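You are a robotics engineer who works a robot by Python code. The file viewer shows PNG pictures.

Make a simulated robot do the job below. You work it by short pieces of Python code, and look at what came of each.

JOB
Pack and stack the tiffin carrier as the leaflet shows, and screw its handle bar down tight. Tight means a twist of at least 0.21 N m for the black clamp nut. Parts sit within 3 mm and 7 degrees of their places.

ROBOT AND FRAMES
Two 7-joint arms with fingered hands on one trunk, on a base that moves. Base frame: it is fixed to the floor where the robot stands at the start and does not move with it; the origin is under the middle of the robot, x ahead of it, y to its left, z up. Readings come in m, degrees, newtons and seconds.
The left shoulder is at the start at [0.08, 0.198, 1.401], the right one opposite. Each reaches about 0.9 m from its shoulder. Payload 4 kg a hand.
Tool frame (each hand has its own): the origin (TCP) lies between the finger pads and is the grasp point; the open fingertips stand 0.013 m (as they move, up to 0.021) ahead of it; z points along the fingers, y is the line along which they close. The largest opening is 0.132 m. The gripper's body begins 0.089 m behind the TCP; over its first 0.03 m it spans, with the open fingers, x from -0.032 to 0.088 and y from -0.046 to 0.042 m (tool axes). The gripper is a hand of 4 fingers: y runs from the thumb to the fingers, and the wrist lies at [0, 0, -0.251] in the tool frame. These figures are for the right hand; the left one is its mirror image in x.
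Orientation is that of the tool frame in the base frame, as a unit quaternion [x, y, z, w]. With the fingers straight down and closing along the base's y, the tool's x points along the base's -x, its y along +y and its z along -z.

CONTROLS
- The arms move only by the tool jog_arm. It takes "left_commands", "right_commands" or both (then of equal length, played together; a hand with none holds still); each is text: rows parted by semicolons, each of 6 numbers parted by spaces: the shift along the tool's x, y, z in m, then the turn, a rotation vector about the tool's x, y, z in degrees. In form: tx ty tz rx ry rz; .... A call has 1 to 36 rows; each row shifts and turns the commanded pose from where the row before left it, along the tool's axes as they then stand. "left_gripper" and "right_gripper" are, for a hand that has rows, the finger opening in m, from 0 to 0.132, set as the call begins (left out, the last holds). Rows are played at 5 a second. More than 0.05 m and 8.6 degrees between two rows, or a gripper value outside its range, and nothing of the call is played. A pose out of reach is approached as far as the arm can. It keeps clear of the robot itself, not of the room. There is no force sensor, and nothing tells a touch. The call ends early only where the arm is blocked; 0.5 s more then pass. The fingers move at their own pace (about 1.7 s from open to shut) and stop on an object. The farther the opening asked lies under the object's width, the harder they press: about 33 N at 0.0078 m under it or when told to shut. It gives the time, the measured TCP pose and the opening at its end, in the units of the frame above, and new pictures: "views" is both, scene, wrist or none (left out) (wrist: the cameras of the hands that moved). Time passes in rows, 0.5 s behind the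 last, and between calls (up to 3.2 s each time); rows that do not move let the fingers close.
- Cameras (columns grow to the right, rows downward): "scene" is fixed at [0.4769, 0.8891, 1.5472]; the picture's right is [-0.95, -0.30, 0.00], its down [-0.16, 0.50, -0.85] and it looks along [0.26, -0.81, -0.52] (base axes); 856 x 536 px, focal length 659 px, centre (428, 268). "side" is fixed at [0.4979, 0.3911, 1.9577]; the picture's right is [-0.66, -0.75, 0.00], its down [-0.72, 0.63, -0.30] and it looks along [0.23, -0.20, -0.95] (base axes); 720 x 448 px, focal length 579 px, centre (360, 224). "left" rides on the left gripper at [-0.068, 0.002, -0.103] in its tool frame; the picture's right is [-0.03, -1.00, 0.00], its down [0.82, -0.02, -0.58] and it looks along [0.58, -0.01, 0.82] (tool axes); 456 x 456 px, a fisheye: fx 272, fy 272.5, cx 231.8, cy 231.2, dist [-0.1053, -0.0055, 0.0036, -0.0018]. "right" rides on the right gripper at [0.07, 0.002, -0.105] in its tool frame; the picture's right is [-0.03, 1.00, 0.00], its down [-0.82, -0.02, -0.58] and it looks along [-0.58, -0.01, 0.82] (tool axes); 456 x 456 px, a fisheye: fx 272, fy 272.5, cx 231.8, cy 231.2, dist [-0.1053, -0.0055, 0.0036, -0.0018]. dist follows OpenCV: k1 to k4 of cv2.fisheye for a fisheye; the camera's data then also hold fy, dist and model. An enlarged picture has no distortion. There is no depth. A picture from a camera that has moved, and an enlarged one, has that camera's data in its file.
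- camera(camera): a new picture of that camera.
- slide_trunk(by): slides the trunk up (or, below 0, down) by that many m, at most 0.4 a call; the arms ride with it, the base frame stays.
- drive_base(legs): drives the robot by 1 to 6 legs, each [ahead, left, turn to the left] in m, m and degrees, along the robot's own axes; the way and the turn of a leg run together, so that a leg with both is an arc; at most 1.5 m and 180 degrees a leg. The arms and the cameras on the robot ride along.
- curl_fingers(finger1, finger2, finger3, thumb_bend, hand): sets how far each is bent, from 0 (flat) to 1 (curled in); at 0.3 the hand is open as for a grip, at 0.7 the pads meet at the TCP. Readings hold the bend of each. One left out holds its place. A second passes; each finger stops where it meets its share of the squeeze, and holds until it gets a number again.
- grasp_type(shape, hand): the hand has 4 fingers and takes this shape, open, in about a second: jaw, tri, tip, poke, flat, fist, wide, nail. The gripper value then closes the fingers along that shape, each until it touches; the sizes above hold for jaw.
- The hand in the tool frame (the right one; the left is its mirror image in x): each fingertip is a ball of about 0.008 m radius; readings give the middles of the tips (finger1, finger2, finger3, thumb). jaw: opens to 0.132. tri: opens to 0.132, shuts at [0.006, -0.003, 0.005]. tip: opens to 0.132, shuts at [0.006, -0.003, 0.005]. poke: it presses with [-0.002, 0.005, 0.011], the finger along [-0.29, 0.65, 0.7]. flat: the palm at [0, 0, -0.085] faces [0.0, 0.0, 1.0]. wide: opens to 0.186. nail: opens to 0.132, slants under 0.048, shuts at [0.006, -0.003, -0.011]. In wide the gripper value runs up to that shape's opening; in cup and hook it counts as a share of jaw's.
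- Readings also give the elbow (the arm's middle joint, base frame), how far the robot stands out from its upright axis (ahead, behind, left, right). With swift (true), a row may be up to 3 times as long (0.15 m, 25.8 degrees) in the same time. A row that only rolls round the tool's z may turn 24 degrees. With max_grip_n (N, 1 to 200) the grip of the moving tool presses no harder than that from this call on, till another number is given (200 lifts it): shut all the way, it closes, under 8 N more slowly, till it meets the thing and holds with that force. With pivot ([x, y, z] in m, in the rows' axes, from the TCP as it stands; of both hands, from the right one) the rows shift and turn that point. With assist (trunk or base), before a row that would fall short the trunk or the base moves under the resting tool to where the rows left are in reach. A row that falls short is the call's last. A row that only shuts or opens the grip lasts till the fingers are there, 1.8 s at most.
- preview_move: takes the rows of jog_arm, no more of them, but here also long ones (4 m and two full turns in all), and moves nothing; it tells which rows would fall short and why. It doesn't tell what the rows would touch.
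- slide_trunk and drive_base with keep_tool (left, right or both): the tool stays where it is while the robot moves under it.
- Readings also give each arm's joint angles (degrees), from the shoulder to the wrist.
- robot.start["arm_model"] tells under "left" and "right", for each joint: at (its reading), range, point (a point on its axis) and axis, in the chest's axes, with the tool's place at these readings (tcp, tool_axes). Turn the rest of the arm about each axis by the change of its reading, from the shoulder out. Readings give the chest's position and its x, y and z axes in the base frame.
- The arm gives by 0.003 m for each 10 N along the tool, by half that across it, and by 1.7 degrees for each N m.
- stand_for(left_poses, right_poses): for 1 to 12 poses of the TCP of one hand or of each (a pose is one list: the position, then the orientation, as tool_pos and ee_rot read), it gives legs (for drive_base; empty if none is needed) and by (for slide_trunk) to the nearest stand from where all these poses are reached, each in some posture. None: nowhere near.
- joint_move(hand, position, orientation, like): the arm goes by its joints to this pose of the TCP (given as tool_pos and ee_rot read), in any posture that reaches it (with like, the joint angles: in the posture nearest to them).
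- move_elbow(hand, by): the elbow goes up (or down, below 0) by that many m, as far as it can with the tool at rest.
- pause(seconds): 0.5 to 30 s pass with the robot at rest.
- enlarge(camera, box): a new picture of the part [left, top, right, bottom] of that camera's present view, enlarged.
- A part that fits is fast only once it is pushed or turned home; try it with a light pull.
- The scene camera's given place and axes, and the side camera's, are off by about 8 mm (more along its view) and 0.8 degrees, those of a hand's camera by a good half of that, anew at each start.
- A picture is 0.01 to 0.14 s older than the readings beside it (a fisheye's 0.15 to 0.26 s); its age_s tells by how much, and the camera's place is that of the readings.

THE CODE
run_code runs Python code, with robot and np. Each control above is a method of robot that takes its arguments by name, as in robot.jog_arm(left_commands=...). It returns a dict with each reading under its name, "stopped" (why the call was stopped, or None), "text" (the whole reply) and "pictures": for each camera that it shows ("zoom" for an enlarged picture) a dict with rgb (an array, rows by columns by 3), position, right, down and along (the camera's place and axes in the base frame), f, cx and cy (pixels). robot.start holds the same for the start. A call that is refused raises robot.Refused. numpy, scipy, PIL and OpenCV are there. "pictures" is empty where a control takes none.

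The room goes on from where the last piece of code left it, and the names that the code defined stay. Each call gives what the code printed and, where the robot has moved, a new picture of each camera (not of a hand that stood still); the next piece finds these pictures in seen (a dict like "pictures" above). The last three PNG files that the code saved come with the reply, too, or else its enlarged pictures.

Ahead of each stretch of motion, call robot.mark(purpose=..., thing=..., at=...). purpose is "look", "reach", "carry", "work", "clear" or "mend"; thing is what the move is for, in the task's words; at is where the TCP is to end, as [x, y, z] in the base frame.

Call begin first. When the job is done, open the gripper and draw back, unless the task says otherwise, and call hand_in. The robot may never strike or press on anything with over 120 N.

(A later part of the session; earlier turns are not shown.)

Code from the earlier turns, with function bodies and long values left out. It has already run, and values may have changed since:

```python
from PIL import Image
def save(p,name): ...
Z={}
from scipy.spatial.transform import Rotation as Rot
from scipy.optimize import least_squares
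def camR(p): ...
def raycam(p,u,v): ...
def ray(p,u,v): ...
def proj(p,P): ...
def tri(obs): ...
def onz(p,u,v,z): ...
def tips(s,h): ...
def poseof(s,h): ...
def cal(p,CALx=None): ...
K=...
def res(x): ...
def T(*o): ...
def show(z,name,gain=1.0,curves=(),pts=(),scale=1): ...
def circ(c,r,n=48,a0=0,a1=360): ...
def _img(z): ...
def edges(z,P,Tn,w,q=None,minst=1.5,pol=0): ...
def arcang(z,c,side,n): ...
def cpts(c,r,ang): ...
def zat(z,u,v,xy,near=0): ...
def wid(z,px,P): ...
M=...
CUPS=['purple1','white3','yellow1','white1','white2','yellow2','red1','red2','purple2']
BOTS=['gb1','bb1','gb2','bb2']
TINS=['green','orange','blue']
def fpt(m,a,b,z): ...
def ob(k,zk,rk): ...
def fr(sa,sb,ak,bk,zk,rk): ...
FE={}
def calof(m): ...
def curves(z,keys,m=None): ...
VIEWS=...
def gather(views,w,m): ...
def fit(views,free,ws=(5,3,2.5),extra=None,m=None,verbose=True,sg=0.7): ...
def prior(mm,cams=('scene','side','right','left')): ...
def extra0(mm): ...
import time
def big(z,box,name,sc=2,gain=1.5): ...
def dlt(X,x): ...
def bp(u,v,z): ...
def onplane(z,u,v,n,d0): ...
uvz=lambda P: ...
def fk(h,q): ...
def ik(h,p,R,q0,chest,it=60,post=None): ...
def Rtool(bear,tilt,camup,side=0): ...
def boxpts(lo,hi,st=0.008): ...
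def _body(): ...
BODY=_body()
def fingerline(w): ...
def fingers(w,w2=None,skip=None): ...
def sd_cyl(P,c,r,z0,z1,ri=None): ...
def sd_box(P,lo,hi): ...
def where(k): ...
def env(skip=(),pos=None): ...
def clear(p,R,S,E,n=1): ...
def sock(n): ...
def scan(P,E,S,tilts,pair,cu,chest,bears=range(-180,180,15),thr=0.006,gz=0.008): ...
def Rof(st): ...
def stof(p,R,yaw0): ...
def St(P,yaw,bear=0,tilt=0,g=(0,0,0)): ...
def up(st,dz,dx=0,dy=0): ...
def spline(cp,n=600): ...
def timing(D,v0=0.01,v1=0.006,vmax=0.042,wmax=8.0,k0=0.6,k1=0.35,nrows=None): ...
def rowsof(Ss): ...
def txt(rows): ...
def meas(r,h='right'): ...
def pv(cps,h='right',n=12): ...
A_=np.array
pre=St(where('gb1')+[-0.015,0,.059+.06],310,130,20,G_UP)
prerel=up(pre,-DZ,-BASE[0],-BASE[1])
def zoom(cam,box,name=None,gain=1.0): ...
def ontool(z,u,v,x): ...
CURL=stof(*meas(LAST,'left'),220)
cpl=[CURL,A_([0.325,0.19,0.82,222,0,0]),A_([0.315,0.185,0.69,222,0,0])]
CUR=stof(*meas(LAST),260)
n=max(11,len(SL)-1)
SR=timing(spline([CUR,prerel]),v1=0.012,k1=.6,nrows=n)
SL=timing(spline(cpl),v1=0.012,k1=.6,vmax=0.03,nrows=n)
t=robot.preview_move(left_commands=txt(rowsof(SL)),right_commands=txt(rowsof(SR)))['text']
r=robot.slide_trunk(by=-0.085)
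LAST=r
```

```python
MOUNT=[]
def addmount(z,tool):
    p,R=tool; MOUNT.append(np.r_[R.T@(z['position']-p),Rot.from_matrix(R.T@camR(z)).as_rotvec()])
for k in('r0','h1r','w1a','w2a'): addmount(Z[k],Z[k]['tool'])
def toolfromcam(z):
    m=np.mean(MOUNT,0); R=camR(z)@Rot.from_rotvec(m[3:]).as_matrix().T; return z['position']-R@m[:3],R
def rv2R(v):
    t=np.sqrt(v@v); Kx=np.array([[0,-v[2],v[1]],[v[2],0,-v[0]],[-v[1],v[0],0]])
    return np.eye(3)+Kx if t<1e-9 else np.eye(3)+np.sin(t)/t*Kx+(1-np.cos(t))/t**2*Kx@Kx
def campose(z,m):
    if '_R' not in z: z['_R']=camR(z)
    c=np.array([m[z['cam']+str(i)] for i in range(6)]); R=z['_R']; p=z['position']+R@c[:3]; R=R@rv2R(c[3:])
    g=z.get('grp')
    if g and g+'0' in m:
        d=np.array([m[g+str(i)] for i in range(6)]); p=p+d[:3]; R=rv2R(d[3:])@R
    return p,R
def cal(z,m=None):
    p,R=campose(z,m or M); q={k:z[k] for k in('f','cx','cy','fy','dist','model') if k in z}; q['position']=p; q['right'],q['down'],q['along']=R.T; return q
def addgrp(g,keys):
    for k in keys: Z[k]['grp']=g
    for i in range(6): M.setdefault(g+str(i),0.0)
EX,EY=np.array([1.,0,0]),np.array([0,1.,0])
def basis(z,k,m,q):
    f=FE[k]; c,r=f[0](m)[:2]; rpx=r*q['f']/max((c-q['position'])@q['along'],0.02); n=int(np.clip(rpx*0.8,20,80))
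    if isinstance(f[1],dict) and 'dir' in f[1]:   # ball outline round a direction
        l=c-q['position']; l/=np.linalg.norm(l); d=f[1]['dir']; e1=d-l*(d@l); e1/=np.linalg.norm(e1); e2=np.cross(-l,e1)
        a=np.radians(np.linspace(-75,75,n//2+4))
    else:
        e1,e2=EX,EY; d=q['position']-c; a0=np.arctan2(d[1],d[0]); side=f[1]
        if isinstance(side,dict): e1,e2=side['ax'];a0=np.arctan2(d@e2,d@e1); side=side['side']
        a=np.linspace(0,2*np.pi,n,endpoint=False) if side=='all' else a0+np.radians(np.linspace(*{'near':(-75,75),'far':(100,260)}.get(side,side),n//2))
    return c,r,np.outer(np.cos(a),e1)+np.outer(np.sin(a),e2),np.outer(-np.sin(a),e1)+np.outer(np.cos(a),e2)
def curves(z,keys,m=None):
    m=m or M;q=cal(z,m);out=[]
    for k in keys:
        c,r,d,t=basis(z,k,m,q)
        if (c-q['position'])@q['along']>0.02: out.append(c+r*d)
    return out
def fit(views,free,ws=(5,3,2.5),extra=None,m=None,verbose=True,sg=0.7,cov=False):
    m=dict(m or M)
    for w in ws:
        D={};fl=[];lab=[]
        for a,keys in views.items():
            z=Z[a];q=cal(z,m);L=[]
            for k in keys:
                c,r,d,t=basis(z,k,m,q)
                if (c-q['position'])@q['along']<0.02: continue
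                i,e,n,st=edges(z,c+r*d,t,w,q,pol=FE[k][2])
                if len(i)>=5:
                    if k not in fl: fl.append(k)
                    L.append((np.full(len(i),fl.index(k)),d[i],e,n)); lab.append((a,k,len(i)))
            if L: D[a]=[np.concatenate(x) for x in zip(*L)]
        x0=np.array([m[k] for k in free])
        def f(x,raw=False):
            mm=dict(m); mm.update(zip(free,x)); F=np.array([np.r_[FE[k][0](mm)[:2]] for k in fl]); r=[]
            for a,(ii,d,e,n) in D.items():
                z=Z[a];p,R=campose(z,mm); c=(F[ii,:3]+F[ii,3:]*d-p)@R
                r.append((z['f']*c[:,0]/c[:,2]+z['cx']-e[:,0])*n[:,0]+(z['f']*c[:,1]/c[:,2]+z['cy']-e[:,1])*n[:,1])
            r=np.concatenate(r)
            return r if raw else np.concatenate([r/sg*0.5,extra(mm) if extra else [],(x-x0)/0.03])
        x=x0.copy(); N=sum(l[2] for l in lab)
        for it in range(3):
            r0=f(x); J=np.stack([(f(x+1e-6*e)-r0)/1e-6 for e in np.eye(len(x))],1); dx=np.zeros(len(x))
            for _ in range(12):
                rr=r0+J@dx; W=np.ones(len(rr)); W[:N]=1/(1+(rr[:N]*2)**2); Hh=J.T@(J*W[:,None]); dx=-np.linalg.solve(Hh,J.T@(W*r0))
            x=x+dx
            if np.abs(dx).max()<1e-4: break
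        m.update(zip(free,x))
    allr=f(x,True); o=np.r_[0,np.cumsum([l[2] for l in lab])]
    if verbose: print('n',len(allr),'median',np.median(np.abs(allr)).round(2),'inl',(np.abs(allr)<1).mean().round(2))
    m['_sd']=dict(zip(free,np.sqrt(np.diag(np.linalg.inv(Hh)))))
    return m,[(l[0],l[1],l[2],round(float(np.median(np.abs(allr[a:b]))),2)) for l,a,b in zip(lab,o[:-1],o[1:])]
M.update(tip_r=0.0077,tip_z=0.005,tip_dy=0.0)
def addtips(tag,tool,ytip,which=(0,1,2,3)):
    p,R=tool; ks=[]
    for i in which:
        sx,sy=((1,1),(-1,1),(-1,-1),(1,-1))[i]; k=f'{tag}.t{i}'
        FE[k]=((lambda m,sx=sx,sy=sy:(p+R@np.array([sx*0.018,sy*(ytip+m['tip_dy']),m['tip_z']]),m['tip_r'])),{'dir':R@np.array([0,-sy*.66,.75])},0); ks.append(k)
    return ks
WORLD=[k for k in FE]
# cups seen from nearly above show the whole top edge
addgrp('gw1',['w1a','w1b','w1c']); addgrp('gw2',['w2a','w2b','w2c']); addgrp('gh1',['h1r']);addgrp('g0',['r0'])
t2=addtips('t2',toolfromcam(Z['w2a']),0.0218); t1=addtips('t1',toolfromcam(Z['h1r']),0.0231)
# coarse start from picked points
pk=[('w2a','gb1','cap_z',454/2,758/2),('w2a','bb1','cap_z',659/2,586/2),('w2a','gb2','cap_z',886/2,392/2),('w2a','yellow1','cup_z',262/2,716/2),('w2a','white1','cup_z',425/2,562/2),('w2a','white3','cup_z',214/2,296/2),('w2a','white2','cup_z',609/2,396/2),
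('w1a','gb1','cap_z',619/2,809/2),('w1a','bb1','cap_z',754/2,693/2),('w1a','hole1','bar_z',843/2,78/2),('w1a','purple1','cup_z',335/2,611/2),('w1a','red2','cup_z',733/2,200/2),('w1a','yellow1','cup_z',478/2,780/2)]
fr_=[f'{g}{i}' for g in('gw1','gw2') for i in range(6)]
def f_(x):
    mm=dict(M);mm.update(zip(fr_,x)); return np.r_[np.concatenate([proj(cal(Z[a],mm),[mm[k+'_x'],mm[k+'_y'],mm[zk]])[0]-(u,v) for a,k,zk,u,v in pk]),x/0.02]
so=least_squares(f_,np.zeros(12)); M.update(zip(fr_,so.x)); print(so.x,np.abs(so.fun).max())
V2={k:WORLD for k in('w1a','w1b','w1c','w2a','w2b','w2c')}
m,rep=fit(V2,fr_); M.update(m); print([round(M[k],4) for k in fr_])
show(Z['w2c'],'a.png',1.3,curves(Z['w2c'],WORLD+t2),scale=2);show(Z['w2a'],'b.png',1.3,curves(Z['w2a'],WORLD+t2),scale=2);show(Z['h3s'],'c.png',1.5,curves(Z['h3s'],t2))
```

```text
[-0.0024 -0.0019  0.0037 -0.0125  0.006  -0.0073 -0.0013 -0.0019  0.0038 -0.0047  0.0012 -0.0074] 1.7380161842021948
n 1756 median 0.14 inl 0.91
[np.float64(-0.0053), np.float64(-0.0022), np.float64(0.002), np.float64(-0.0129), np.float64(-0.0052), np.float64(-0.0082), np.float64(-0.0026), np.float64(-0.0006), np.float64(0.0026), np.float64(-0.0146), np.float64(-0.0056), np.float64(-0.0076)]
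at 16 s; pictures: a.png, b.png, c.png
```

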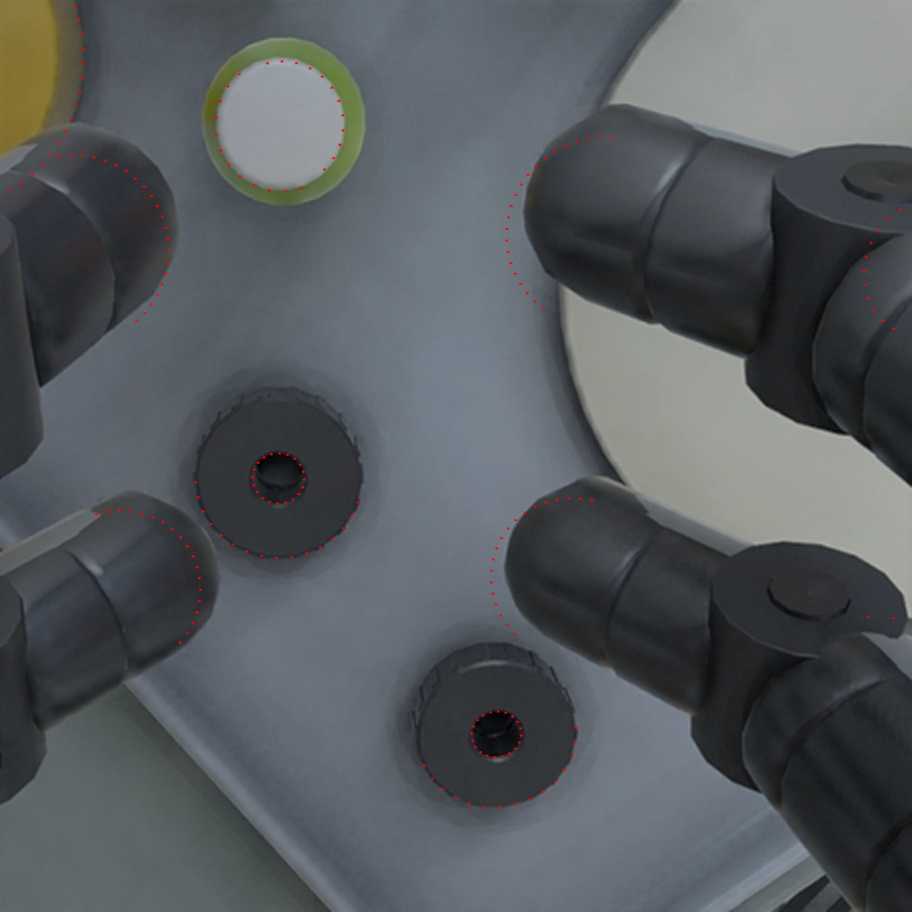

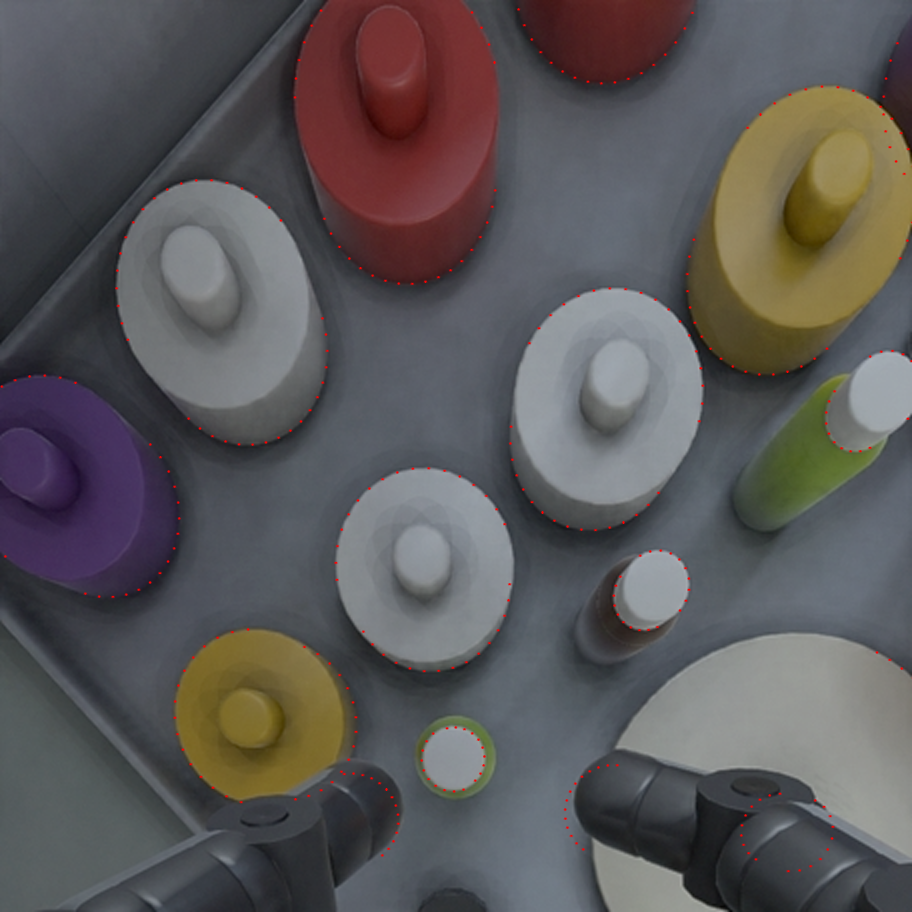

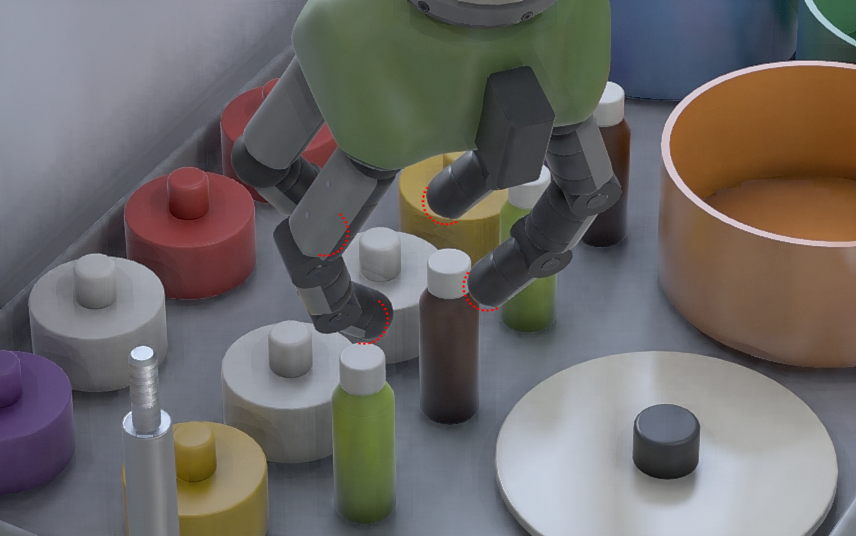

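```python
rc=[f'right{i}' for i in range(6)]
def f_(x):
    mm=dict(M);mm.update(zip(rc,x));mm.update({f'gw2{i}':0. for i in range(6)});q=cal(Z['w2c'],mm)
    return np.r_[np.concatenate([proj(q,FE[k][0](mm)[0])[0]-np.array(p)/2 for k,p in zip(t2,[(617,200),(580,556),(138,571),(90,213)])])/2,prior(mm,['right'])]
def prior(mm,cams=('scene','side','right','left')):
    r=[]
    for c in cams:
        k=0.55 if c in('right','left') else 1
        r+=[mm[f'{c}{i}']/(k*sd) for i,sd in enumerate([.005,.005,.008,.0105,.0105,.0105])]
    return r
old={g:campose(Z[a],M) for g,a in(('gw1','w1a'),('gw2','w2a'))}
so=least_squares(f_,np.zeros(6)); print(so.x,so.fun.round(1)); M.update(zip(rc,so.x))
for g,a in(('gw1','w1a'),('gw2','w2a')):
    M.update({f'{g}{i}':0. for i in range(6)}); p,R=campose(Z[a],M)
    M.update(zip([f'{g}{i}' for i in range(6)],np.r_[old[g][0]-p,Rot.from_matrix(old[g][1]@R.T).as_rotvec()])); print(g,[round(M[f'{g}{i}'],4) for i in range(6)])
Z['w2c_t']=dict(Z['w2c'],grp=None); Z['h1r']['grp']=None
GP={'gw1':(0.003,0.002),'gw2':(0.0003,0.0007),'g0':(0.0005,0.0007)}
def extra1(mm):
    r=prior(mm,('scene','side','right'))
    for g,(a,b) in GP.items(): r+=[mm[f'{g}{i}']/(a if i<3 else b) for i in range(6)]
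    Q={a:cal(Z[a],mm) for a in('sc_lh','sc_rh','sd_rh','r0')}
    for a,u,v,P in K: r+=list((proj(Q[a],P)[0]-(u,v))/6)
    for k,zk,u,v in[('nut1','nut_z',360,215),('nut2','nut_z',376,187),('lidk','lidk_z',304,191),('gb1','cap_z',333,261),('orange','tin_z',210,197)]:
        r+=list((proj(Q['r0'],[mm[k+'_x'],mm[k+'_y'],mm[zk]])[0]-(u,v))/1.0)
    r+=[(mm['tip_z']-0.005)/0.0005,mm['tip_dy']/0.0005]
    return np.array(r)
VALL=dict(VIEWS); VALL.update(V2); VALL.update({'w2c_t':t2,'h1r':t1,'h3s':t2[:3],'h1s':t1[1:],'h1d':t1[1:3]})
FREE=[k for k in M if k not in('knob_r','knob_z','bot_r','tin_zb','tin_zf','_sd') and not k.startswith(('left','gh1'))]
t0=time.time(); m,rep=fit(VALL,FREE,ws=(6,4,3,2.5),extra=extra1); print(time.time()-t0)
print({k:(round(float(m[k]),4),round(float(m[k]-M[k])*1000,1)) for k in FREE}); print([x for x in rep if '.t' in x[1] and len(x[1])==5])
M.update(m)
show(Z['w2c_t'],'a.png',1.3,curves(Z['w2c_t'],WORLD+t2),scale=2);show(Z['h1s'],'b.png',1.5,curves(Z['h1s'],t1));show(Z['h3s'],'c.png',1.5,curves(Z['h3s'],t2))
```

```text
[-0.0038  0.0024 -0.0035  0.0024 -0.0027  0.0028] [ 0.6  1.   1.3 -0.6 -1.8 -1.8 -0.3  1.2 -1.4  0.9 -0.8  0.4 -0.5  0.5]
gw1 [np.float64(-0.0032), np.float64(-0.0033), np.float64(0.0005), np.float64(-0.0076), np.float64(-0.0085), np.float64(-0.0057)]
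gw2 [np.float64(-0.0006), np.float64(-0.0017), np.float64(0.0011), np.float64(-0.0094), np.float64(-0.0089), np.float64(-0.0051)]
n 7084 median 0.14 inl 0.91
21.401006937026978
{'ztray': (0.7884, -1.3), 'cup_r': (0.0252, 0.0), 'cup_z': (0.8131, -1.3), 'cap_r': (0.0079, 0.0), 'cap_z': (0.8528, -1.3), 'cap_zb': (0.8423, -1.3), 'tin_ro': (0.0614, 0.1), 'tin_ri': (0.0581, 0.1), 'tin_z': (0.8457, -1.2), 'nut_r': (0.014, 0.1), 'nut_z': (0.7988, -1.2), 'nut_ri': (0.0044, 0.0), 'lid_r': (0.061, 0.1), 'lid_z': (0.7931, -1.3), 'lidk_r': (0.0117, 0.1), 'lidk_z': (0.8084, -1.3), 'sock_ro': (0.0139, 0.0), 'sock_ri': (0.0119, 0.0), 'sock_z': (0.8084, -1.3), 'ring_ro': (0.0611, 0.1), 'ring_ri': (0.0586, 0.1), 'ring_z': (0.7957, -1.4), 'rod_r': (0.0065, 0.0), 'rod_zs': (0.9852, -0.9), 'stud_r': (0.003, 0.0), 'stud_z': (1.0091, -0.8), 'hole_r': (0.0048, -0.0), 'bar_z': (0.805, -1.3), 'fx': (0.7497, 0.4), 'fy': (0.3411, 2.5), 'fa': (0.0165, 1.1), 'rod_d': (0.0777, 0.1), 'sock_a': (0.0509, 0.1), 'sock_b': (0.0758, 0.1), 'purple1_x': (0.8908, 0.9), 'purple1_y': (0.075, 2.3), 'white3_x': (0.8795, 0.9), 'white3_y': (0.012, 2.2), 'yellow1_x': (0.8101, 0.7), 'yellow1_y': (0.0922, 2.2), 'white1_x': (0.7964, 0.8), 'white1_y': (0.0289, 2.1), 'white2_x': (0.7827, 0.8), 'white2_y': (-0.0345, 2.0), 'yellow2_x': (0.769, 0.9), 'yellow2_y': (-0.0978, 1.9), 'red1_x': (0.866, 0.9), 'red1_y': (-0.0504, 2.1), 'red2_x': (0.8517, 1.0), 'red2_y': (-0.1196, 2.1), 'purple2_x': (0.7553, 0.9), 'purple2_y': (-0.1611, 1.9), 'gb1_x': (0.7571, 0.7), 'gb1_y': (0.0637, 1.9), 'bb1_x': (0.744, 0.8), 'bb1_y': (0.0034, 1.9), 'gb2_x': (0.7311, 0.8), 'gb2_y': (-0.057, 1.9), 'bb2_x': (0.718, 0.8), 'bb2_y': (-0.1174, 1.8), 'green_x': (0.6033, 0.8), 'green_y': (-0.2427, 1.5), 'orange_x': (0.631, 0.7), 'orange_y': (-0.1141, 1.7),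 'blue_x': (0.73, 1.0), 'blue_y': (-0.27, 1.7), 'nut1_x': (0.7224, 0.5), 'nut1_y': (0.1111, 2.3), 'nut2_x': (0.6639, 0.4), 'nut2_y': (0.1236, 2.2), 'lidk_x': (0.6591, 0.6), 'lidk_y': (0.0165, 1.9), 'hole1_x': (0.8469, 1.0), 'hole1_y': (-0.1729, 2.0), 'hole2_x': (0.8141, 1.1), 'hole2_y': (-0.3249, 1.8), 'scene0': (0.0032, -0.4), 'scene1': (-0.0046, 1.2), 'scene2': (-0.0015, -2.7), 'scene3': (-0.0018, -0.5), 'scene4': (-0.0086, -0.9), 'scene5': (0.009, -0.7), 'side0': (-0.0094, -1.3), 'side1': (-0.001, 0.3), 'side2': (0.0054, -1.0), 'side3': (0.0055, -0.9), 'side4': (-0.0103, -0.7), 'side5': (-0.0007, -1.0), 'right0': (-0.0037, 0.1), 'right1': (0.0028, 0.4), 'right2': (-0.0037, -0.2), 'right3': (0.013, 10.7), 'right4': (-0.005, -2.3), 'right5': (0.0065, 3.7), 'tip_r': (0.0081, 0.4), 'tip_z': (0.0048, -0.2), 'tip_dy': (0.0003, 0.3), 'gw10': (-0.0021, 1.2), 'gw11': (-0.0015, 1.7), 'gw12': (-0.0006, -1.1), 'gw13': (0.0005, 8.1), 'gw14': (-0.0002, 8.2), 'gw15': (-0.0003, 5.4), 'gw20': (0.0005, 1.1), 'gw21': (-0.0, 1.6), 'gw22': (0.0, -1.0), 'gw23': (-0.0006, 8.8), 'gw24': (-0.0007, 8.1), 'gw25': (0.0002, 5.3), 'g00': (0.0004, 0.4), 'g01': (-0.0001, -0.1), 'g02': (0.0005, 0.5), 'g03': (0.0, 0.0), 'g04': (-0.0006, -0.6), 'g05': (-0.0, -0.0)}
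[('w2c_t', 't2.t0', 23, 1.81), ('w2c_t', 't2.t1', 20, 0.27), ('w2c_t', 't2.t2', 20, 0.74), ('w2c_t', 't2.t3', 23, 2.02), ('h1r', 't1.t0', 14, 1.16), ('h1r', 't1.t1', 14, 0.8), ('h1r', 't1.t2', 14, 1.59), ('h1r', 't1.t3', 14, 0.27), ('h3s', 't2.t0', 14, 0.24), ('h3s', 't2.t1', 14, 0.72), ('h3s', 't2.t2', 14, 0.52), ('h1s', 't1.t1', 14, 0.81), ('h1s', 't1.t2', 14, 0.67), ('h1s', 't1.t3', 14, 1.44), ('h1d', 't1.t1', 14, 1.04), ('h1d', 't1.t2', 14, 0.58)]
at 16 s; pictures: a.png, b.png, c.png
```

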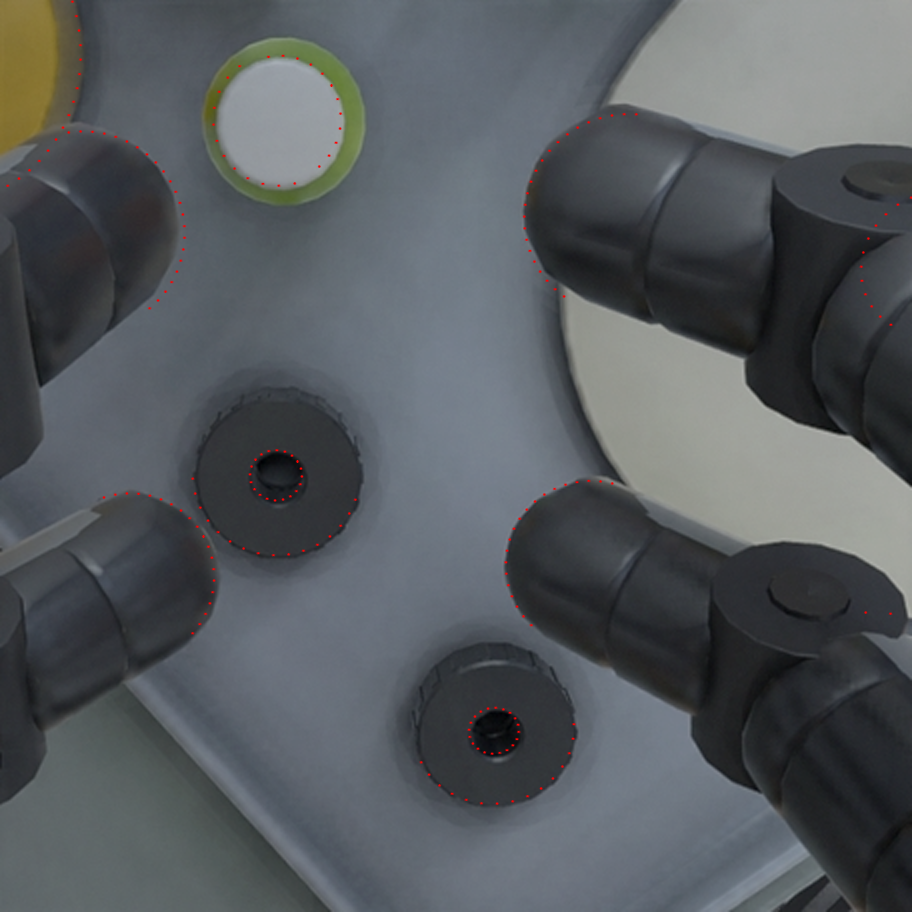

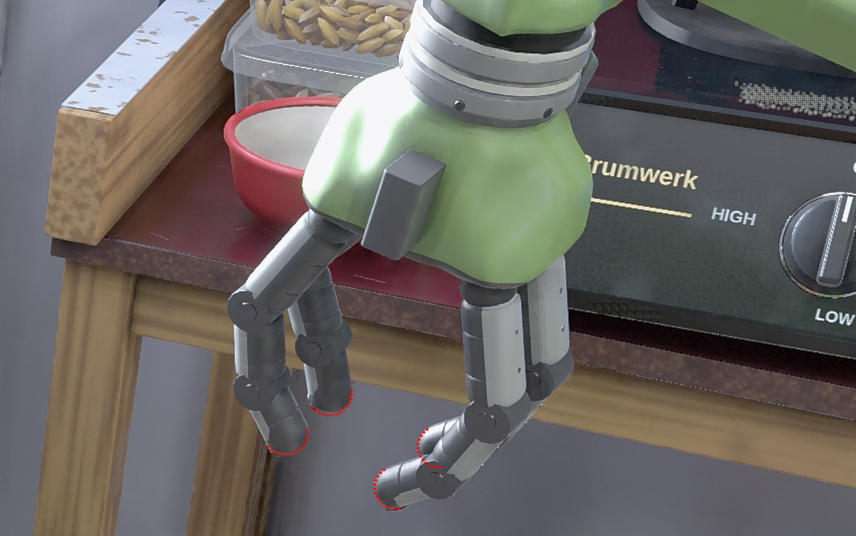

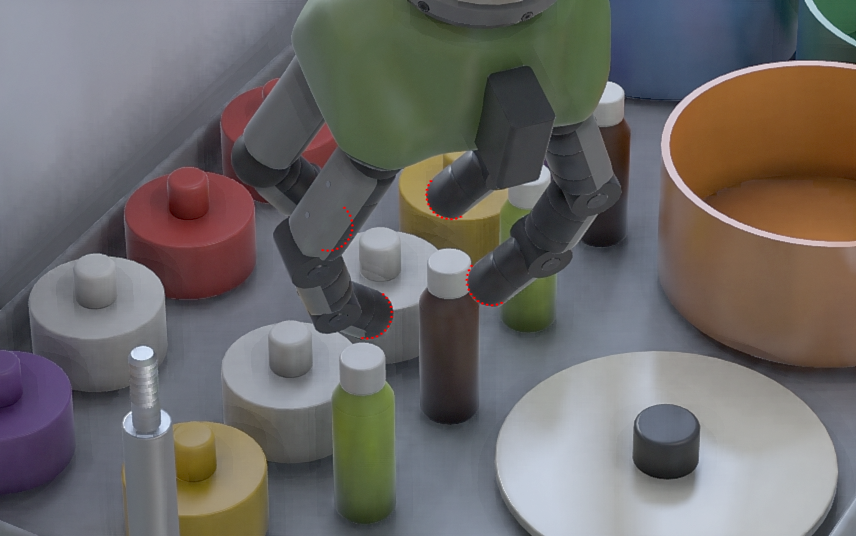

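```python
from functools import lru_cache
@lru_cache(None)
def _fl(w):
    y=w/2+0.008
    def pts(x):
        a=np.cumsum([x[0],-x[1],-0.55*x[1]]); return np.array([0.030,-0.089])+np.cumsum(np.array([.048,.035,.023])[:,None]*np.c_[np.sin(a),np.cos(a)],0)
    so=least_squares(lambda x:pts(x)[-1]-(y,0.005),[0.4,0.7]); P=pts(so.x)
    return np.array([[*P[2],.008],[*P[1],.0092],[*P[0],.011],[0.030,-0.089,.011]])
def fingerline(w): return _fl(round(float(w),4))
print(fingerline(.031),fingerline(.016),fingerline(.118))
G_UP=np.array([0.018,0,0.005])
chest=np.array(LAST['chest position'])
def scan(P,E,S,tilts,pair,cu,chest,bears=range(-180,180,15),thr=0.006,gz=0.005,doik=True):
    for t in tilts:
        out=[]
        for b in bears:
            R=Rtool(b,t,cu); sx=(1 if cu else -1)*(1 if pair=='up' else -1); p=P-R@np.array([sx*.018,0,gz]); c=clear(p,R,S,E)
            if c[0]>thr:
                ok=None
                for j7 in((-100,100) if doik else ()):
                    q=np.array([0,20,-10,100,140,110,j7]); q,e,_=ik('right',p,R,q,chest,80)
                    if e<0.001: ok=q;break
                out.append(f"{b}:{c[0]*1000:.0f}"+((f"({ok[4]:.0f},{ok[5]:.0f},{ok[6]:.0f})" if ok is not None else "x") if doik else ''))
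        print('  tilt',t,' '.join(out))
S=np.vstack([BODY,fingers(0.024)]);E=env(skip=CUPS+TINS+BOTS+['nut1','nut2','lidk','bar'])
for n in 'ABCD':
    print('socket',n); scan(sock(n)+[0,0,.059],E,S,(0,10,20,30) if n in 'AC' else (20,),'up',1,chest,bears=range(-180,180,10),thr=0.003 if n in'AC' else 0.008)
S2=np.vstack([BODY,fingers(0.028)])
for i,k in enumerate(['gb1','gb2','bb1','bb2']):
    print(k); scan(where(k)+[0,0,.059],env(skip=['gb1','gb2','bb1','bb2'][:i+1]),S2,(0,20,30) if i>1 else (20,),'up',1,chest,bears=range(-180,180,10),thr=0.004,doik=False)
```

```text
[[ 0.0235  0.005   0.008 ]
 [ 0.0389 -0.0121  0.0092]
 [ 0.0499 -0.0453  0.011 ]
 [ 0.03   -0.089   0.011 ]] [[ 0.016   0.005   0.008 ]
 [ 0.0323 -0.0112  0.0092]
 [ 0.0456 -0.0436  0.011 ]
 [ 0.03   -0.089   0.011 ]] [[ 0.067   0.005   0.008 ]
 [ 0.0682 -0.018   0.0092]
 [ 0.0608 -0.0522  0.011 ]
 [ 0.03   -0.089   0.011 ]]
socket A
  tilt 0 
  tilt 10 
  tilt 20 
  tilt 30 
socket B
  tilt 20 -180:12(127,125,-110) -170:11(132,123,-120) -160:10(138,122,-132) -150:11(142,123,-144) -140:14(145,125,-158) -130:19(147,129,-171) -120:16x -110:10(146,138,161) 110:11(84,164,-69) 120:17(89,158,-72) 130:18(96,151,-76) 140:13(102,144,-80) 150:10(108,138,-86) 160:10(114,133,-93) 170:12(121,129,-101)
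socket C
  tilt 0 -50:9(133,130,123) -40:9(134,129,114) -30:4(134,128,105) 30:6(136,125,48) 40:14(136,125,38) 50:7(136,125,28)
  tilt 10 60:6(135,120,23) 70:6(132,122,13)
  tilt 20 60:9x 70:10x 80:4x
  tilt 30 40:4x 50:18x 60:18x 70:12x 80:6x
socket D
  tilt 20 -180:12(120,128,-92) -170:12(125,124,-101) -160:10(130,122,-111) -150:10(135,121,-122) -140:13(140,120,-133) -130:17(144,121,-145) -120:18(147,123,-157) -110:12(149,125,-170) 110:9(96,154,-42) 120:15(97,151,-49) 130:20(99,147,-56) 140:15(102,143,-63) 150:11(106,139,-70) 160:10(110,135,-77) 170:10(115,131,-84)
gb1
  tilt 20 -180:10 -170:8 -120:6 -110:12 -100:8 90:13 100:17 110:22 120:27 130:28 140:23 150:18 160:13 170:10
gb2
  tilt 20 -30:6 10:8 90:10
bb1
  tilt 0 -180:24 -170:25 -160:26 -150:24 -140:23 -130:23 -120:24 -110:22 -100:16 -90:13 -80:12 -70:12 -60:11 -50:8 -40:4 100:4 110:7 120:10 130:13 140:16 150:19 160:21 170:23
  tilt 20 -180:30 -170:28 -160:26 -150:24 -140:23 -130:20 -120:17 -110:13 -100:7 -60:6 -50:11 -40:12 -30:6 90:13 100:17 110:22 120:25 130:27 140:29 150:30 160:31 170:32
  tilt 30 -180:27 -170:28 -160:26 -150:24 -140:20 -130:15 -120:11 -110:8 -60:6 90:9 100:12 110:17 120:22 130:27 140:28 150:28 160:28 170:28
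bb2
  tilt 0 -150:5 -40:6 -30:10 -20:12 -10:12 0:12 10:15 20:12 30:8 40:4 140:5 150:5
  tilt 20 -40:6 -30:5 10:8 20:12 30:8 40:4
  tilt 30 30:8
at 16 s; pictures: none, as the robot has not moved
```

```python
S=np.vstack([BODY,fingers(0.022)])
for cu in(1,0):
  for pair in('up','low'):
    print('A',pair,cu); scan(sock('A')+[0,0,.059],E,S,(0,10,20,25,30,35,40,45,50,60,70),pair,cu,chest,bears=range(-180,180,5),thr=0.004,doik=False)
```

```text
A up 1
  tilt 0 
  tilt 10 
  tilt 20 
  tilt 25 85:5
  tilt 30 85:6
  tilt 35 80:6 85:7 90:4
  tilt 40 75:5 80:11 85:8
  tilt 45 -85:5 -80:7 -75:7 -70:7 45:7 50:7 55:7 60:7 65:7 70:11 75:15 80:12 85:9
  tilt 50 -85:6 -80:9 -75:12 -70:4 50:18 55:23 60:22 65:20 70:18 75:15 80:13 85:10 90:6
  tilt 60 -155:4 -90:4 -85:7 -80:10 -75:9 50:7 55:23 60:22 65:20 70:19 75:16 80:14 85:11
  tilt 70 -180:20 -175:20 -170:19 -165:15 -160:10 -155:6 -90:5 -85:8 -80:11 55:20 60:22 65:21 70:19 75:17 80:14 85:12 160:5 165:9 170:13 175:18
A low 1
  tilt 0 
  tilt 10 
  tilt 20 
  tilt 25 
  tilt 30 
  tilt 35 
  tilt 40 
  tilt 45 
  tilt 50 
  tilt 60 50:10 55:9 60:8 65:6 70:5
  tilt 70 -180:10 -175:10 -170:10 -165:11 -160:7 -75:5 50:6 55:14 60:13 65:11 70:10 75:8 80:5 165:6 170:10 175:11
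A up 0
  tilt 0 
  tilt 10 
  tilt 20 
  tilt 25 85:5
  tilt 30 85:6
  tilt 35 80:6 85:7 90:4
  tilt 40 75:5 80:11 85:8
  tilt 45 -85:5 -80:7 -75:7 -70:7 45:7 50:7 55:7 60:7 65:7 70:11 75:15 80:12 85:9
  tilt 50 -180:8 -175:8 -170:8 -165:9 -160:7 -85:6 -80:9 -75:12 -70:4 50:18 55:23 60:22 65:20 70:18 75:15 80:13 85:10 90:6 165:6 170:9 175:8
  tilt 60 -180:19 -175:19 -170:17 -165:13 -160:9 -155:4 -90:4 -85:7 -80:10 -75:9 50:7 55:23 60:22 65:20 70:19 75:16 80:14 85:11 165:8 170:12 175:16
  tilt 70 
A low 0
  tilt 0 
  tilt 10 
  tilt 20 
  tilt 25 
  tilt 30 
  tilt 35 
  tilt 40 
  tilt 45 
  tilt 50 
  tilt 60 50:10 55:9 60:8 65:6 70:5
  tilt 70 -180:16 -175:15 -170:14 -165:11 -160:7 -75:5 50:6 55:14 60:13 65:11 70:10 75:8 80:5 165:6 170:10 175:13
at 16 s; pictures: none, as the robot has not moved
```

```python
from scipy.optimize import minimize
RD=np.diag([1.,-1,-1])
def Rof(st):
    y=np.radians(st[3]);c,s_=np.cos(y),np.sin(y)
    return np.array([[c,-s_,0],[s_,c,0],[0,0,1]])@rv2R(np.radians([-st[5],st[4],0]))@RD
def stof(p,R,yaw0):
    u=-R[:,2]; t=np.arctan2(np.hypot(u[0],u[1]),u[2]); l=u[:2]/(np.hypot(u[0],u[1])+1e-12)*np.degrees(t)
    R0=rv2R(np.radians([-l[1],l[0],0])).T@R; y=np.arctan2(R0[1,0],R0[0,0]); c,s_=np.cos(y),np.sin(y); y=np.degrees(y)
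    return np.r_[p,y+360*round((yaw0-y)/360),c*l[0]+s_*l[1],-s_*l[0]+c*l[1]]
def St(P,yaw,la=0,g=(0,0,0),lb=0):
    st=np.r_[0,0,0,yaw,la,lb].astype(float); st[:3]=np.array(P)-Rof(st)@np.array(g,float); return st
def _bodyc():
    S=[]
    for lo,hi,r,st in[((-.022,-.034,-.135),(.024,.034,-.101),.013,.016),((-.04,-.009,-.135),(-.035,.009,-.115),.008,.02),((.068,-.006,-.138),(.085,.006,-.111),.01,.014)]:
        P=boxpts(lo,hi,st); S.append(np.c_[P,np.full(len(P),r)])
    S.append(np.array([[.05,0,-.13,.014]]+[[0,0,z,.036] for z in(-.15,-.17,-.19)]+[[0,0,-.21,.046],[0,0,-.251,.057]])); return np.vstack(S)
BODYC=_bodyc()
def dists(Ss,S,E):
    P=np.stack([st[:3]+S[:,:3]@Rof(st).T for st in Ss]); n=len(Ss); Pf=P.reshape(-1,3); rr=np.tile(S[:,3],n)
    D=np.full((len(E),len(Pf)),1.0); low=Pf[:,2]-rr<1.06
    for i,(k,f) in enumerate(E.items()):
        if k in('wall','ledge','leaflet'): D[i]=f(Pf)-rr
        elif low.any(): D[i,low]=f(Pf[low])-rr[low]
    return D.reshape(len(E),n,-1).min(2)
def shoulder(): return np.array(LAST['chest position'])+[0.079,-0.198,0]
def plan(head,tail,S,E,nv=2,d0=0.025,init=None,rmax=0.615):
    a,b=head[-1],tail[0]; sc=np.array([1,1,1,400,400,400.]); sh=shoulder()
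    da=dists([a],S,E)[:,0]; db=dists([b],S,E)[:,0]
    def cps(x): return list(head)+list(x.reshape(nv,6)*sc)+list(tail)
    lock=np.allclose(a[4:],b[4:],atol=1.5)
    def full(y):
        y=y.reshape(nv,-1)
        return np.c_[y,np.array([a[4:]+(b[4:]-a[4:])*(i+1)/(nv+1) for i in range(nv)])/400].ravel() if lock else y.ravel()
    def cost(y):
        c=cps(full(y)); D=spline(c,41)
        ea=np.linalg.norm((D-head[0])/sc,axis=1); eb=np.linalg.norm((D-tail[-1])/sc,axis=1)
        want=np.minimum(d0,np.minimum(d_a[:,None]+0.25*np.maximum(ea-la_,0),d_b[:,None]+0.25*np.maximum(eb-lb_,0)))
        pen=np.maximum(want-dists(D,S,E),0); W=np.array([st[:3]-0.251*Rof(st)[:,2] for st in D])
        dc=np.diff(np.array(c)/sc,axis=0)
        return np.linalg.norm(np.diff(D/sc,axis=0),axis=1).sum()+1.0*(dc**2).sum()+300*(pen**2).sum()+100*(np.maximum(np.linalg.norm(W-sh,axis=1)-rmax,0)**2).sum()
    d_a=np.minimum(da,dists([head[0]],S,E)[:,0]); d_b=np.minimum(db,dists([tail[-1]],S,E)[:,0])
    la_=np.linalg.norm((a-head[0])/sc)*.7; lb_=np.linalg.norm((b-tail[-1])/sc)*.7
    inits=[init] if init is not None else [[up(a+(b-a)*(i+1)/(nv+1),dz,dx) for i in range(nv)] for dz,dx in((0.02,0),(0.06,-.10),(0.2,-.03))]
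    ys=[(np.array(v)/sc)[:,:4 if lock else 6].ravel() for v in inits]; ys.sort(key=cost)
    so=minimize(cost,ys[0],method='L-BFGS-B',options=dict(maxiter=25,eps=1e-4,maxfun=500))
    return cps(full(so.x))
def report(Ss,S,E):
    D=dists(Ss,S,E); ks=list(E); print(' '.join(f"{D[:,i].min()*1000:.0f}{ks[D[:,i].argmin()][:5]}" for i in range(len(Ss)))); return D.min()
LOG=[]
def campic(): 
    z=dict(robot.camera(camera='right')['pictures']['right']); z['cam']='right'; return z
def run(Ss,grip=None,force=None,pre=0,post=0,check=True,verbose=True):
    global LAST,CUR
    rows=rowsof(Ss) if len(Ss)>1 else np.zeros((0,6)); rows=np.vstack([np.zeros((pre,6)),rows,np.zeros((post,6))])
    for i in range(0,len(rows),36):
        if check and i==0 and np.abs(rows).max()>0:
            t=robot.preview_move(right_commands=txt(rows[:36]))['text']; assert 'short' not in t,t
        kw={}
        if grip is not None and i==0: kw['right_gripper']=float(grip)
        if force is not None and i==0: kw['max_grip_n']=force
        r=robot.jog_arm(right_commands=txt(rows[i:i+36]),**kw); LAST=r
        if r['stopped']:
            CUR=stof(*meas(r),Ss[-1][3]); print(r['text']); raise RuntimeError(r['stopped'])
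    CUR=np.array(Ss[-1]); e=stof(*meas(r),CUR[3])-CUR; q=r['right_joint angles']
    if verbose: print(f"t={r['time']} n={len(rows)} err mm",(e[:3]*1000).round(1),'deg',e[3:].round(2),'w',r['right_gripper_width'],'q',q,'chest z',r['chest position'][2])
    return r
def truepose():
    z=campic(); return stof(*toolfromcam(z),CUR[3])
def mark(purpose,thing,st): robot.mark(purpose=purpose,thing=thing,at=[round(float(v),4) for v in st[:3]])
CUR=stof(*toolfromcam(Z['w2a']),310); print(CUR,stof(*meas(LAST),310))
g1=St(where('gb1')+[0,0,.059],310,-20,G_UP); print(g1)
Ss=timing(spline([CUR,up(g1,0.04),up(g1,0.02),g1]),v1=0.005)
report(Ss,np.vstack([BODY,fingers(.029)]),env())
mark('reach','green bottle',g1); run(Ss)
tp=truepose(); print('true-cmd',tp-CUR)
Z['w3']=zoom('right',[165,110,315,260],'a.png',1.3); Z['s3']=zoom('scene',[365,310,505,400],'b.png',1.4)
```

```text
[  0.7341   0.0785   0.9165 310.1293 -19.6231  -0.0374] [  0.7331   0.0782   0.9161 310.198  -19.6269  -0.0994]
[  0.7451   0.078    0.846  310.     -20.       0.    ]
35ledge 35ledge 29gb1 16gb1 9gb1 7gb1 6gb1
t=17.1 n=6 err mm [1.  0.3 0.6] deg [-0.01 -0.21 -0.02] w 0.0291 q [-1.9, -32.5, 72.3, 60.2, 130.7, 105.8, -72.4] chest z 1.3114
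true-cmd [-0.0009 -0.0002 -0.0009 -0.0252 -0.0699  0.0507]
at 17 s; pictures: scene, right, side, a.png, b.png
```

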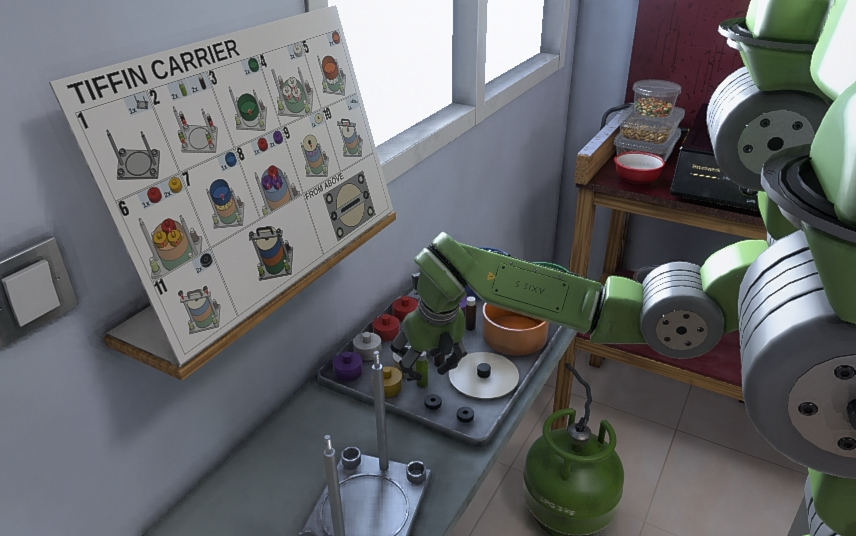

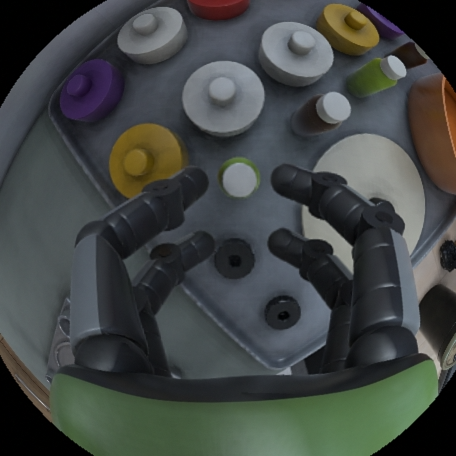

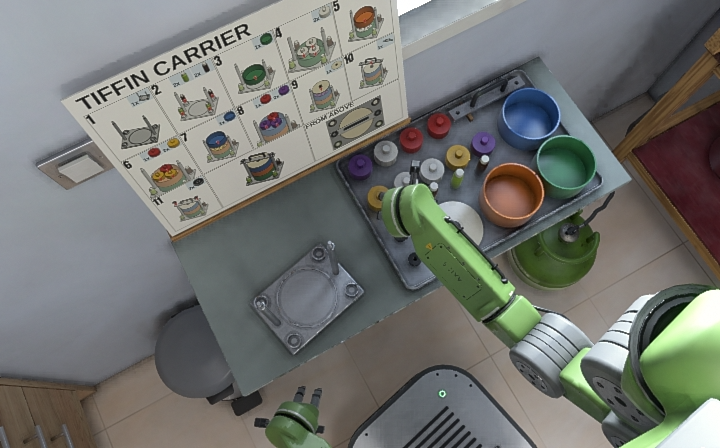

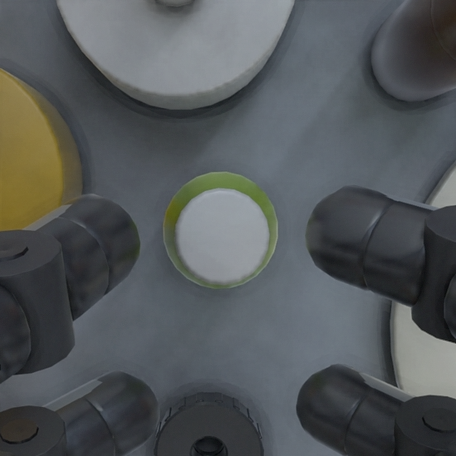

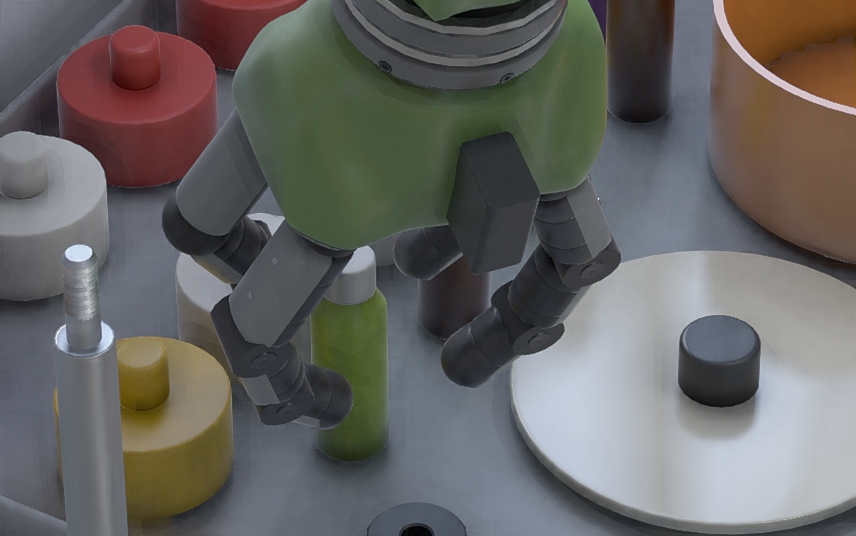

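```python
GONE=set()
def static(): return [k for k in WORLD if k.split('.')[0] not in GONE]
NZ=[0]
def handpics(boxes):
    NZ[0]+=1; g=f'gp{NZ[0]}_'; ks=[]
    for i,b in enumerate(boxes): Z[f'{g}z{i}']=zoom('right',b); ks.append(f'{g}z{i}')
    addgrp(g,ks); return g,ks
def toolof(z,m=None):
    m=m or M; p,R=toolfromcam(z); g=z['grp']; d=np.array([m[g+str(i)] for i in range(6)]); dR=rv2R(d[3:]); c=z['position']
    return c+d[:3]+dR@(p-c),dR@R
def locate(boxes=([130,20,330,220],[170,130,330,290],[20,60,200,240],[280,40,440,200]),keys=None,ws=(6,4,2.5)):
    g,ks=handpics(boxes); fr_=[g+str(i) for i in range(6)]
    m,rep=fit({k:keys or static() for k in ks},fr_,ws=ws,extra=lambda mm:[mm[g+str(i)]/(0.001 if i<3 else 0.0015) for i in range(6)])
    for k in fr_: M[k]=m[k]
    st=stof(*toolof(Z[ks[0]]),CUR[3]); print('cam off',np.round([M[k]*1000 for k in fr_],1),'seen-cmd mm',((st-CUR)[:3]*1000).round(1),(st-CUR)[3:].round(2)); return st,ks
st,ks=locate()
VALL.update({k:static() for k in ks}); GP[Z[ks[0]]['grp']]=(0.0005,0.001)
```

```text
n 789 median 0.15 inl 0.9
cam off [-0.2  0.8  2.7 -0.2 -1.3  2. ] seen-cmd mm [-1.   0.6  1.7] [ 0.08 -0.13 -0.  ]
at 17 s; pictures: 118_zoom.png, 119_zoom.png, 120_zoom.png
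```

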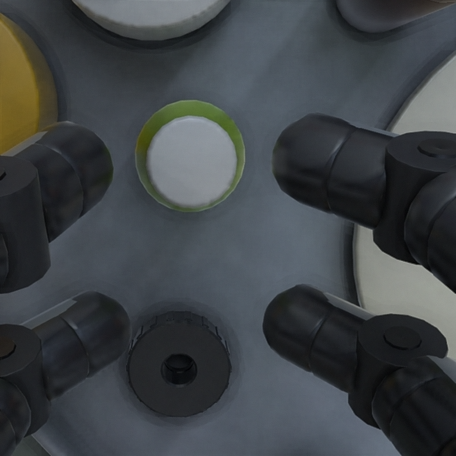

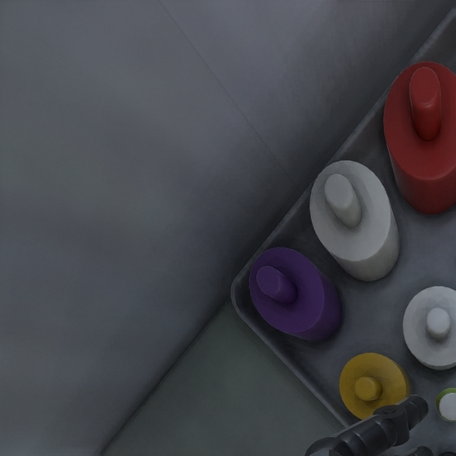

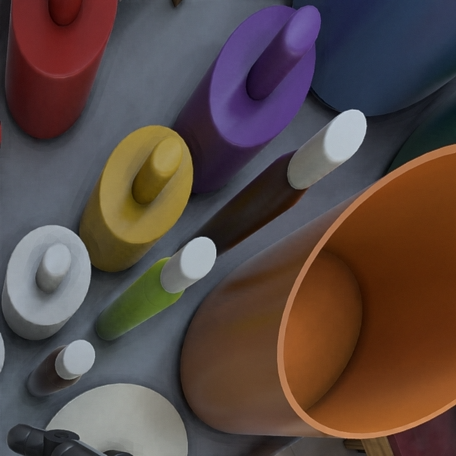

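```python
def blank(): Image.fromarray(np.zeros((8,8,3),np.uint8)).save('n.png')
def heldS(k,st,bottom):
    a=np.linspace(0,2*np.pi,12,endpoint=False)
    if k in BOTS: P=np.array([[0,0,h,.0104] for h in(.006,.02,.035,.048)])
    elif k in CUPS: P=np.vstack([np.c_[.0222*np.cos(a),.0222*np.sin(a),0*a+h,0*a+.003] for h in(.003,.022)]+[[0,0,.003,.003]])
    elif k in TINS or k=='lidk':
        a=np.linspace(0,2*np.pi,48,endpoint=False); P=np.vstack([np.c_[.0584*np.cos(a),.0584*np.sin(a),0*a+h,0*a+.003] for h in((.006,.03,.054) if k in TINS else (.006,))])
    else: P=np.c_[.011*np.cos(a),.011*np.sin(a),0*a+.004,0*a+.003]
    return np.c_[(P[:,:3]+bottom-st[:3])@Rof(st),P[:,3]]
r=run([CUR],grip=0.010,force=15,post=1); print(r['right_fingertips'],r['right_bend'])
GONE.add('gb1'); E=env(skip=['gb1']); HS=heldS('gb1',CUR,where('gb1')); S=np.vstack([BODYC,fingers(.016,.010),HS])
gB=St(sock('B')+[0,0,.015+.006+.059],310,-20,G_UP)
cp=plan([CUR,up(CUR,0.02)],[up(gB,0.02),gB],S,E); Ss=timing(spline(cp)); print(np.array(cp)); report(Ss,np.vstack([BODY,fingers(.016,.010),HS]),E)
Z['w4']=zoom('right',[165,110,315,260],'a.png',1.3)
```

```text
t=18.4 n=1 err mm [0.7 0.2 0.7] deg [-0.01 -0.21 -0.02] w 0.0125 q [-1.8, -32.6, 72.3, 60.3, 130.7, 105.8, -72.4] chest z 1.3114
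[[0.0182, 0.013, 0.0049], [-0.0178, 0.0048, 0.0014], [-0.0186, -0.0063, 0.001], [0.0174, -0.0127, 0.0045]] [0.67, 0.72, 0.72, 0.66]
[[  0.7451   0.078    0.846  310.     -20.       0.    ]
 [  0.7451   0.078    0.866  310.     -20.       0.    ]
 [  0.7222   0.1296   0.8953 310.7602 -20.       0.    ]
 [  0.666    0.2255   0.8795 312.9679 -20.       0.    ]
 [  0.6881   0.2787   0.8919 310.     -20.       0.    ]
 [  0.6881   0.2787   0.8719 310.     -20.       0.    ]]
-4table 8table 23table 26nut1 32nut1 35table 25rodR 25rodR 23rodR 23rodR 21rodR 20rodR
at 18 s; pictures: scene, right, side, a.png
```

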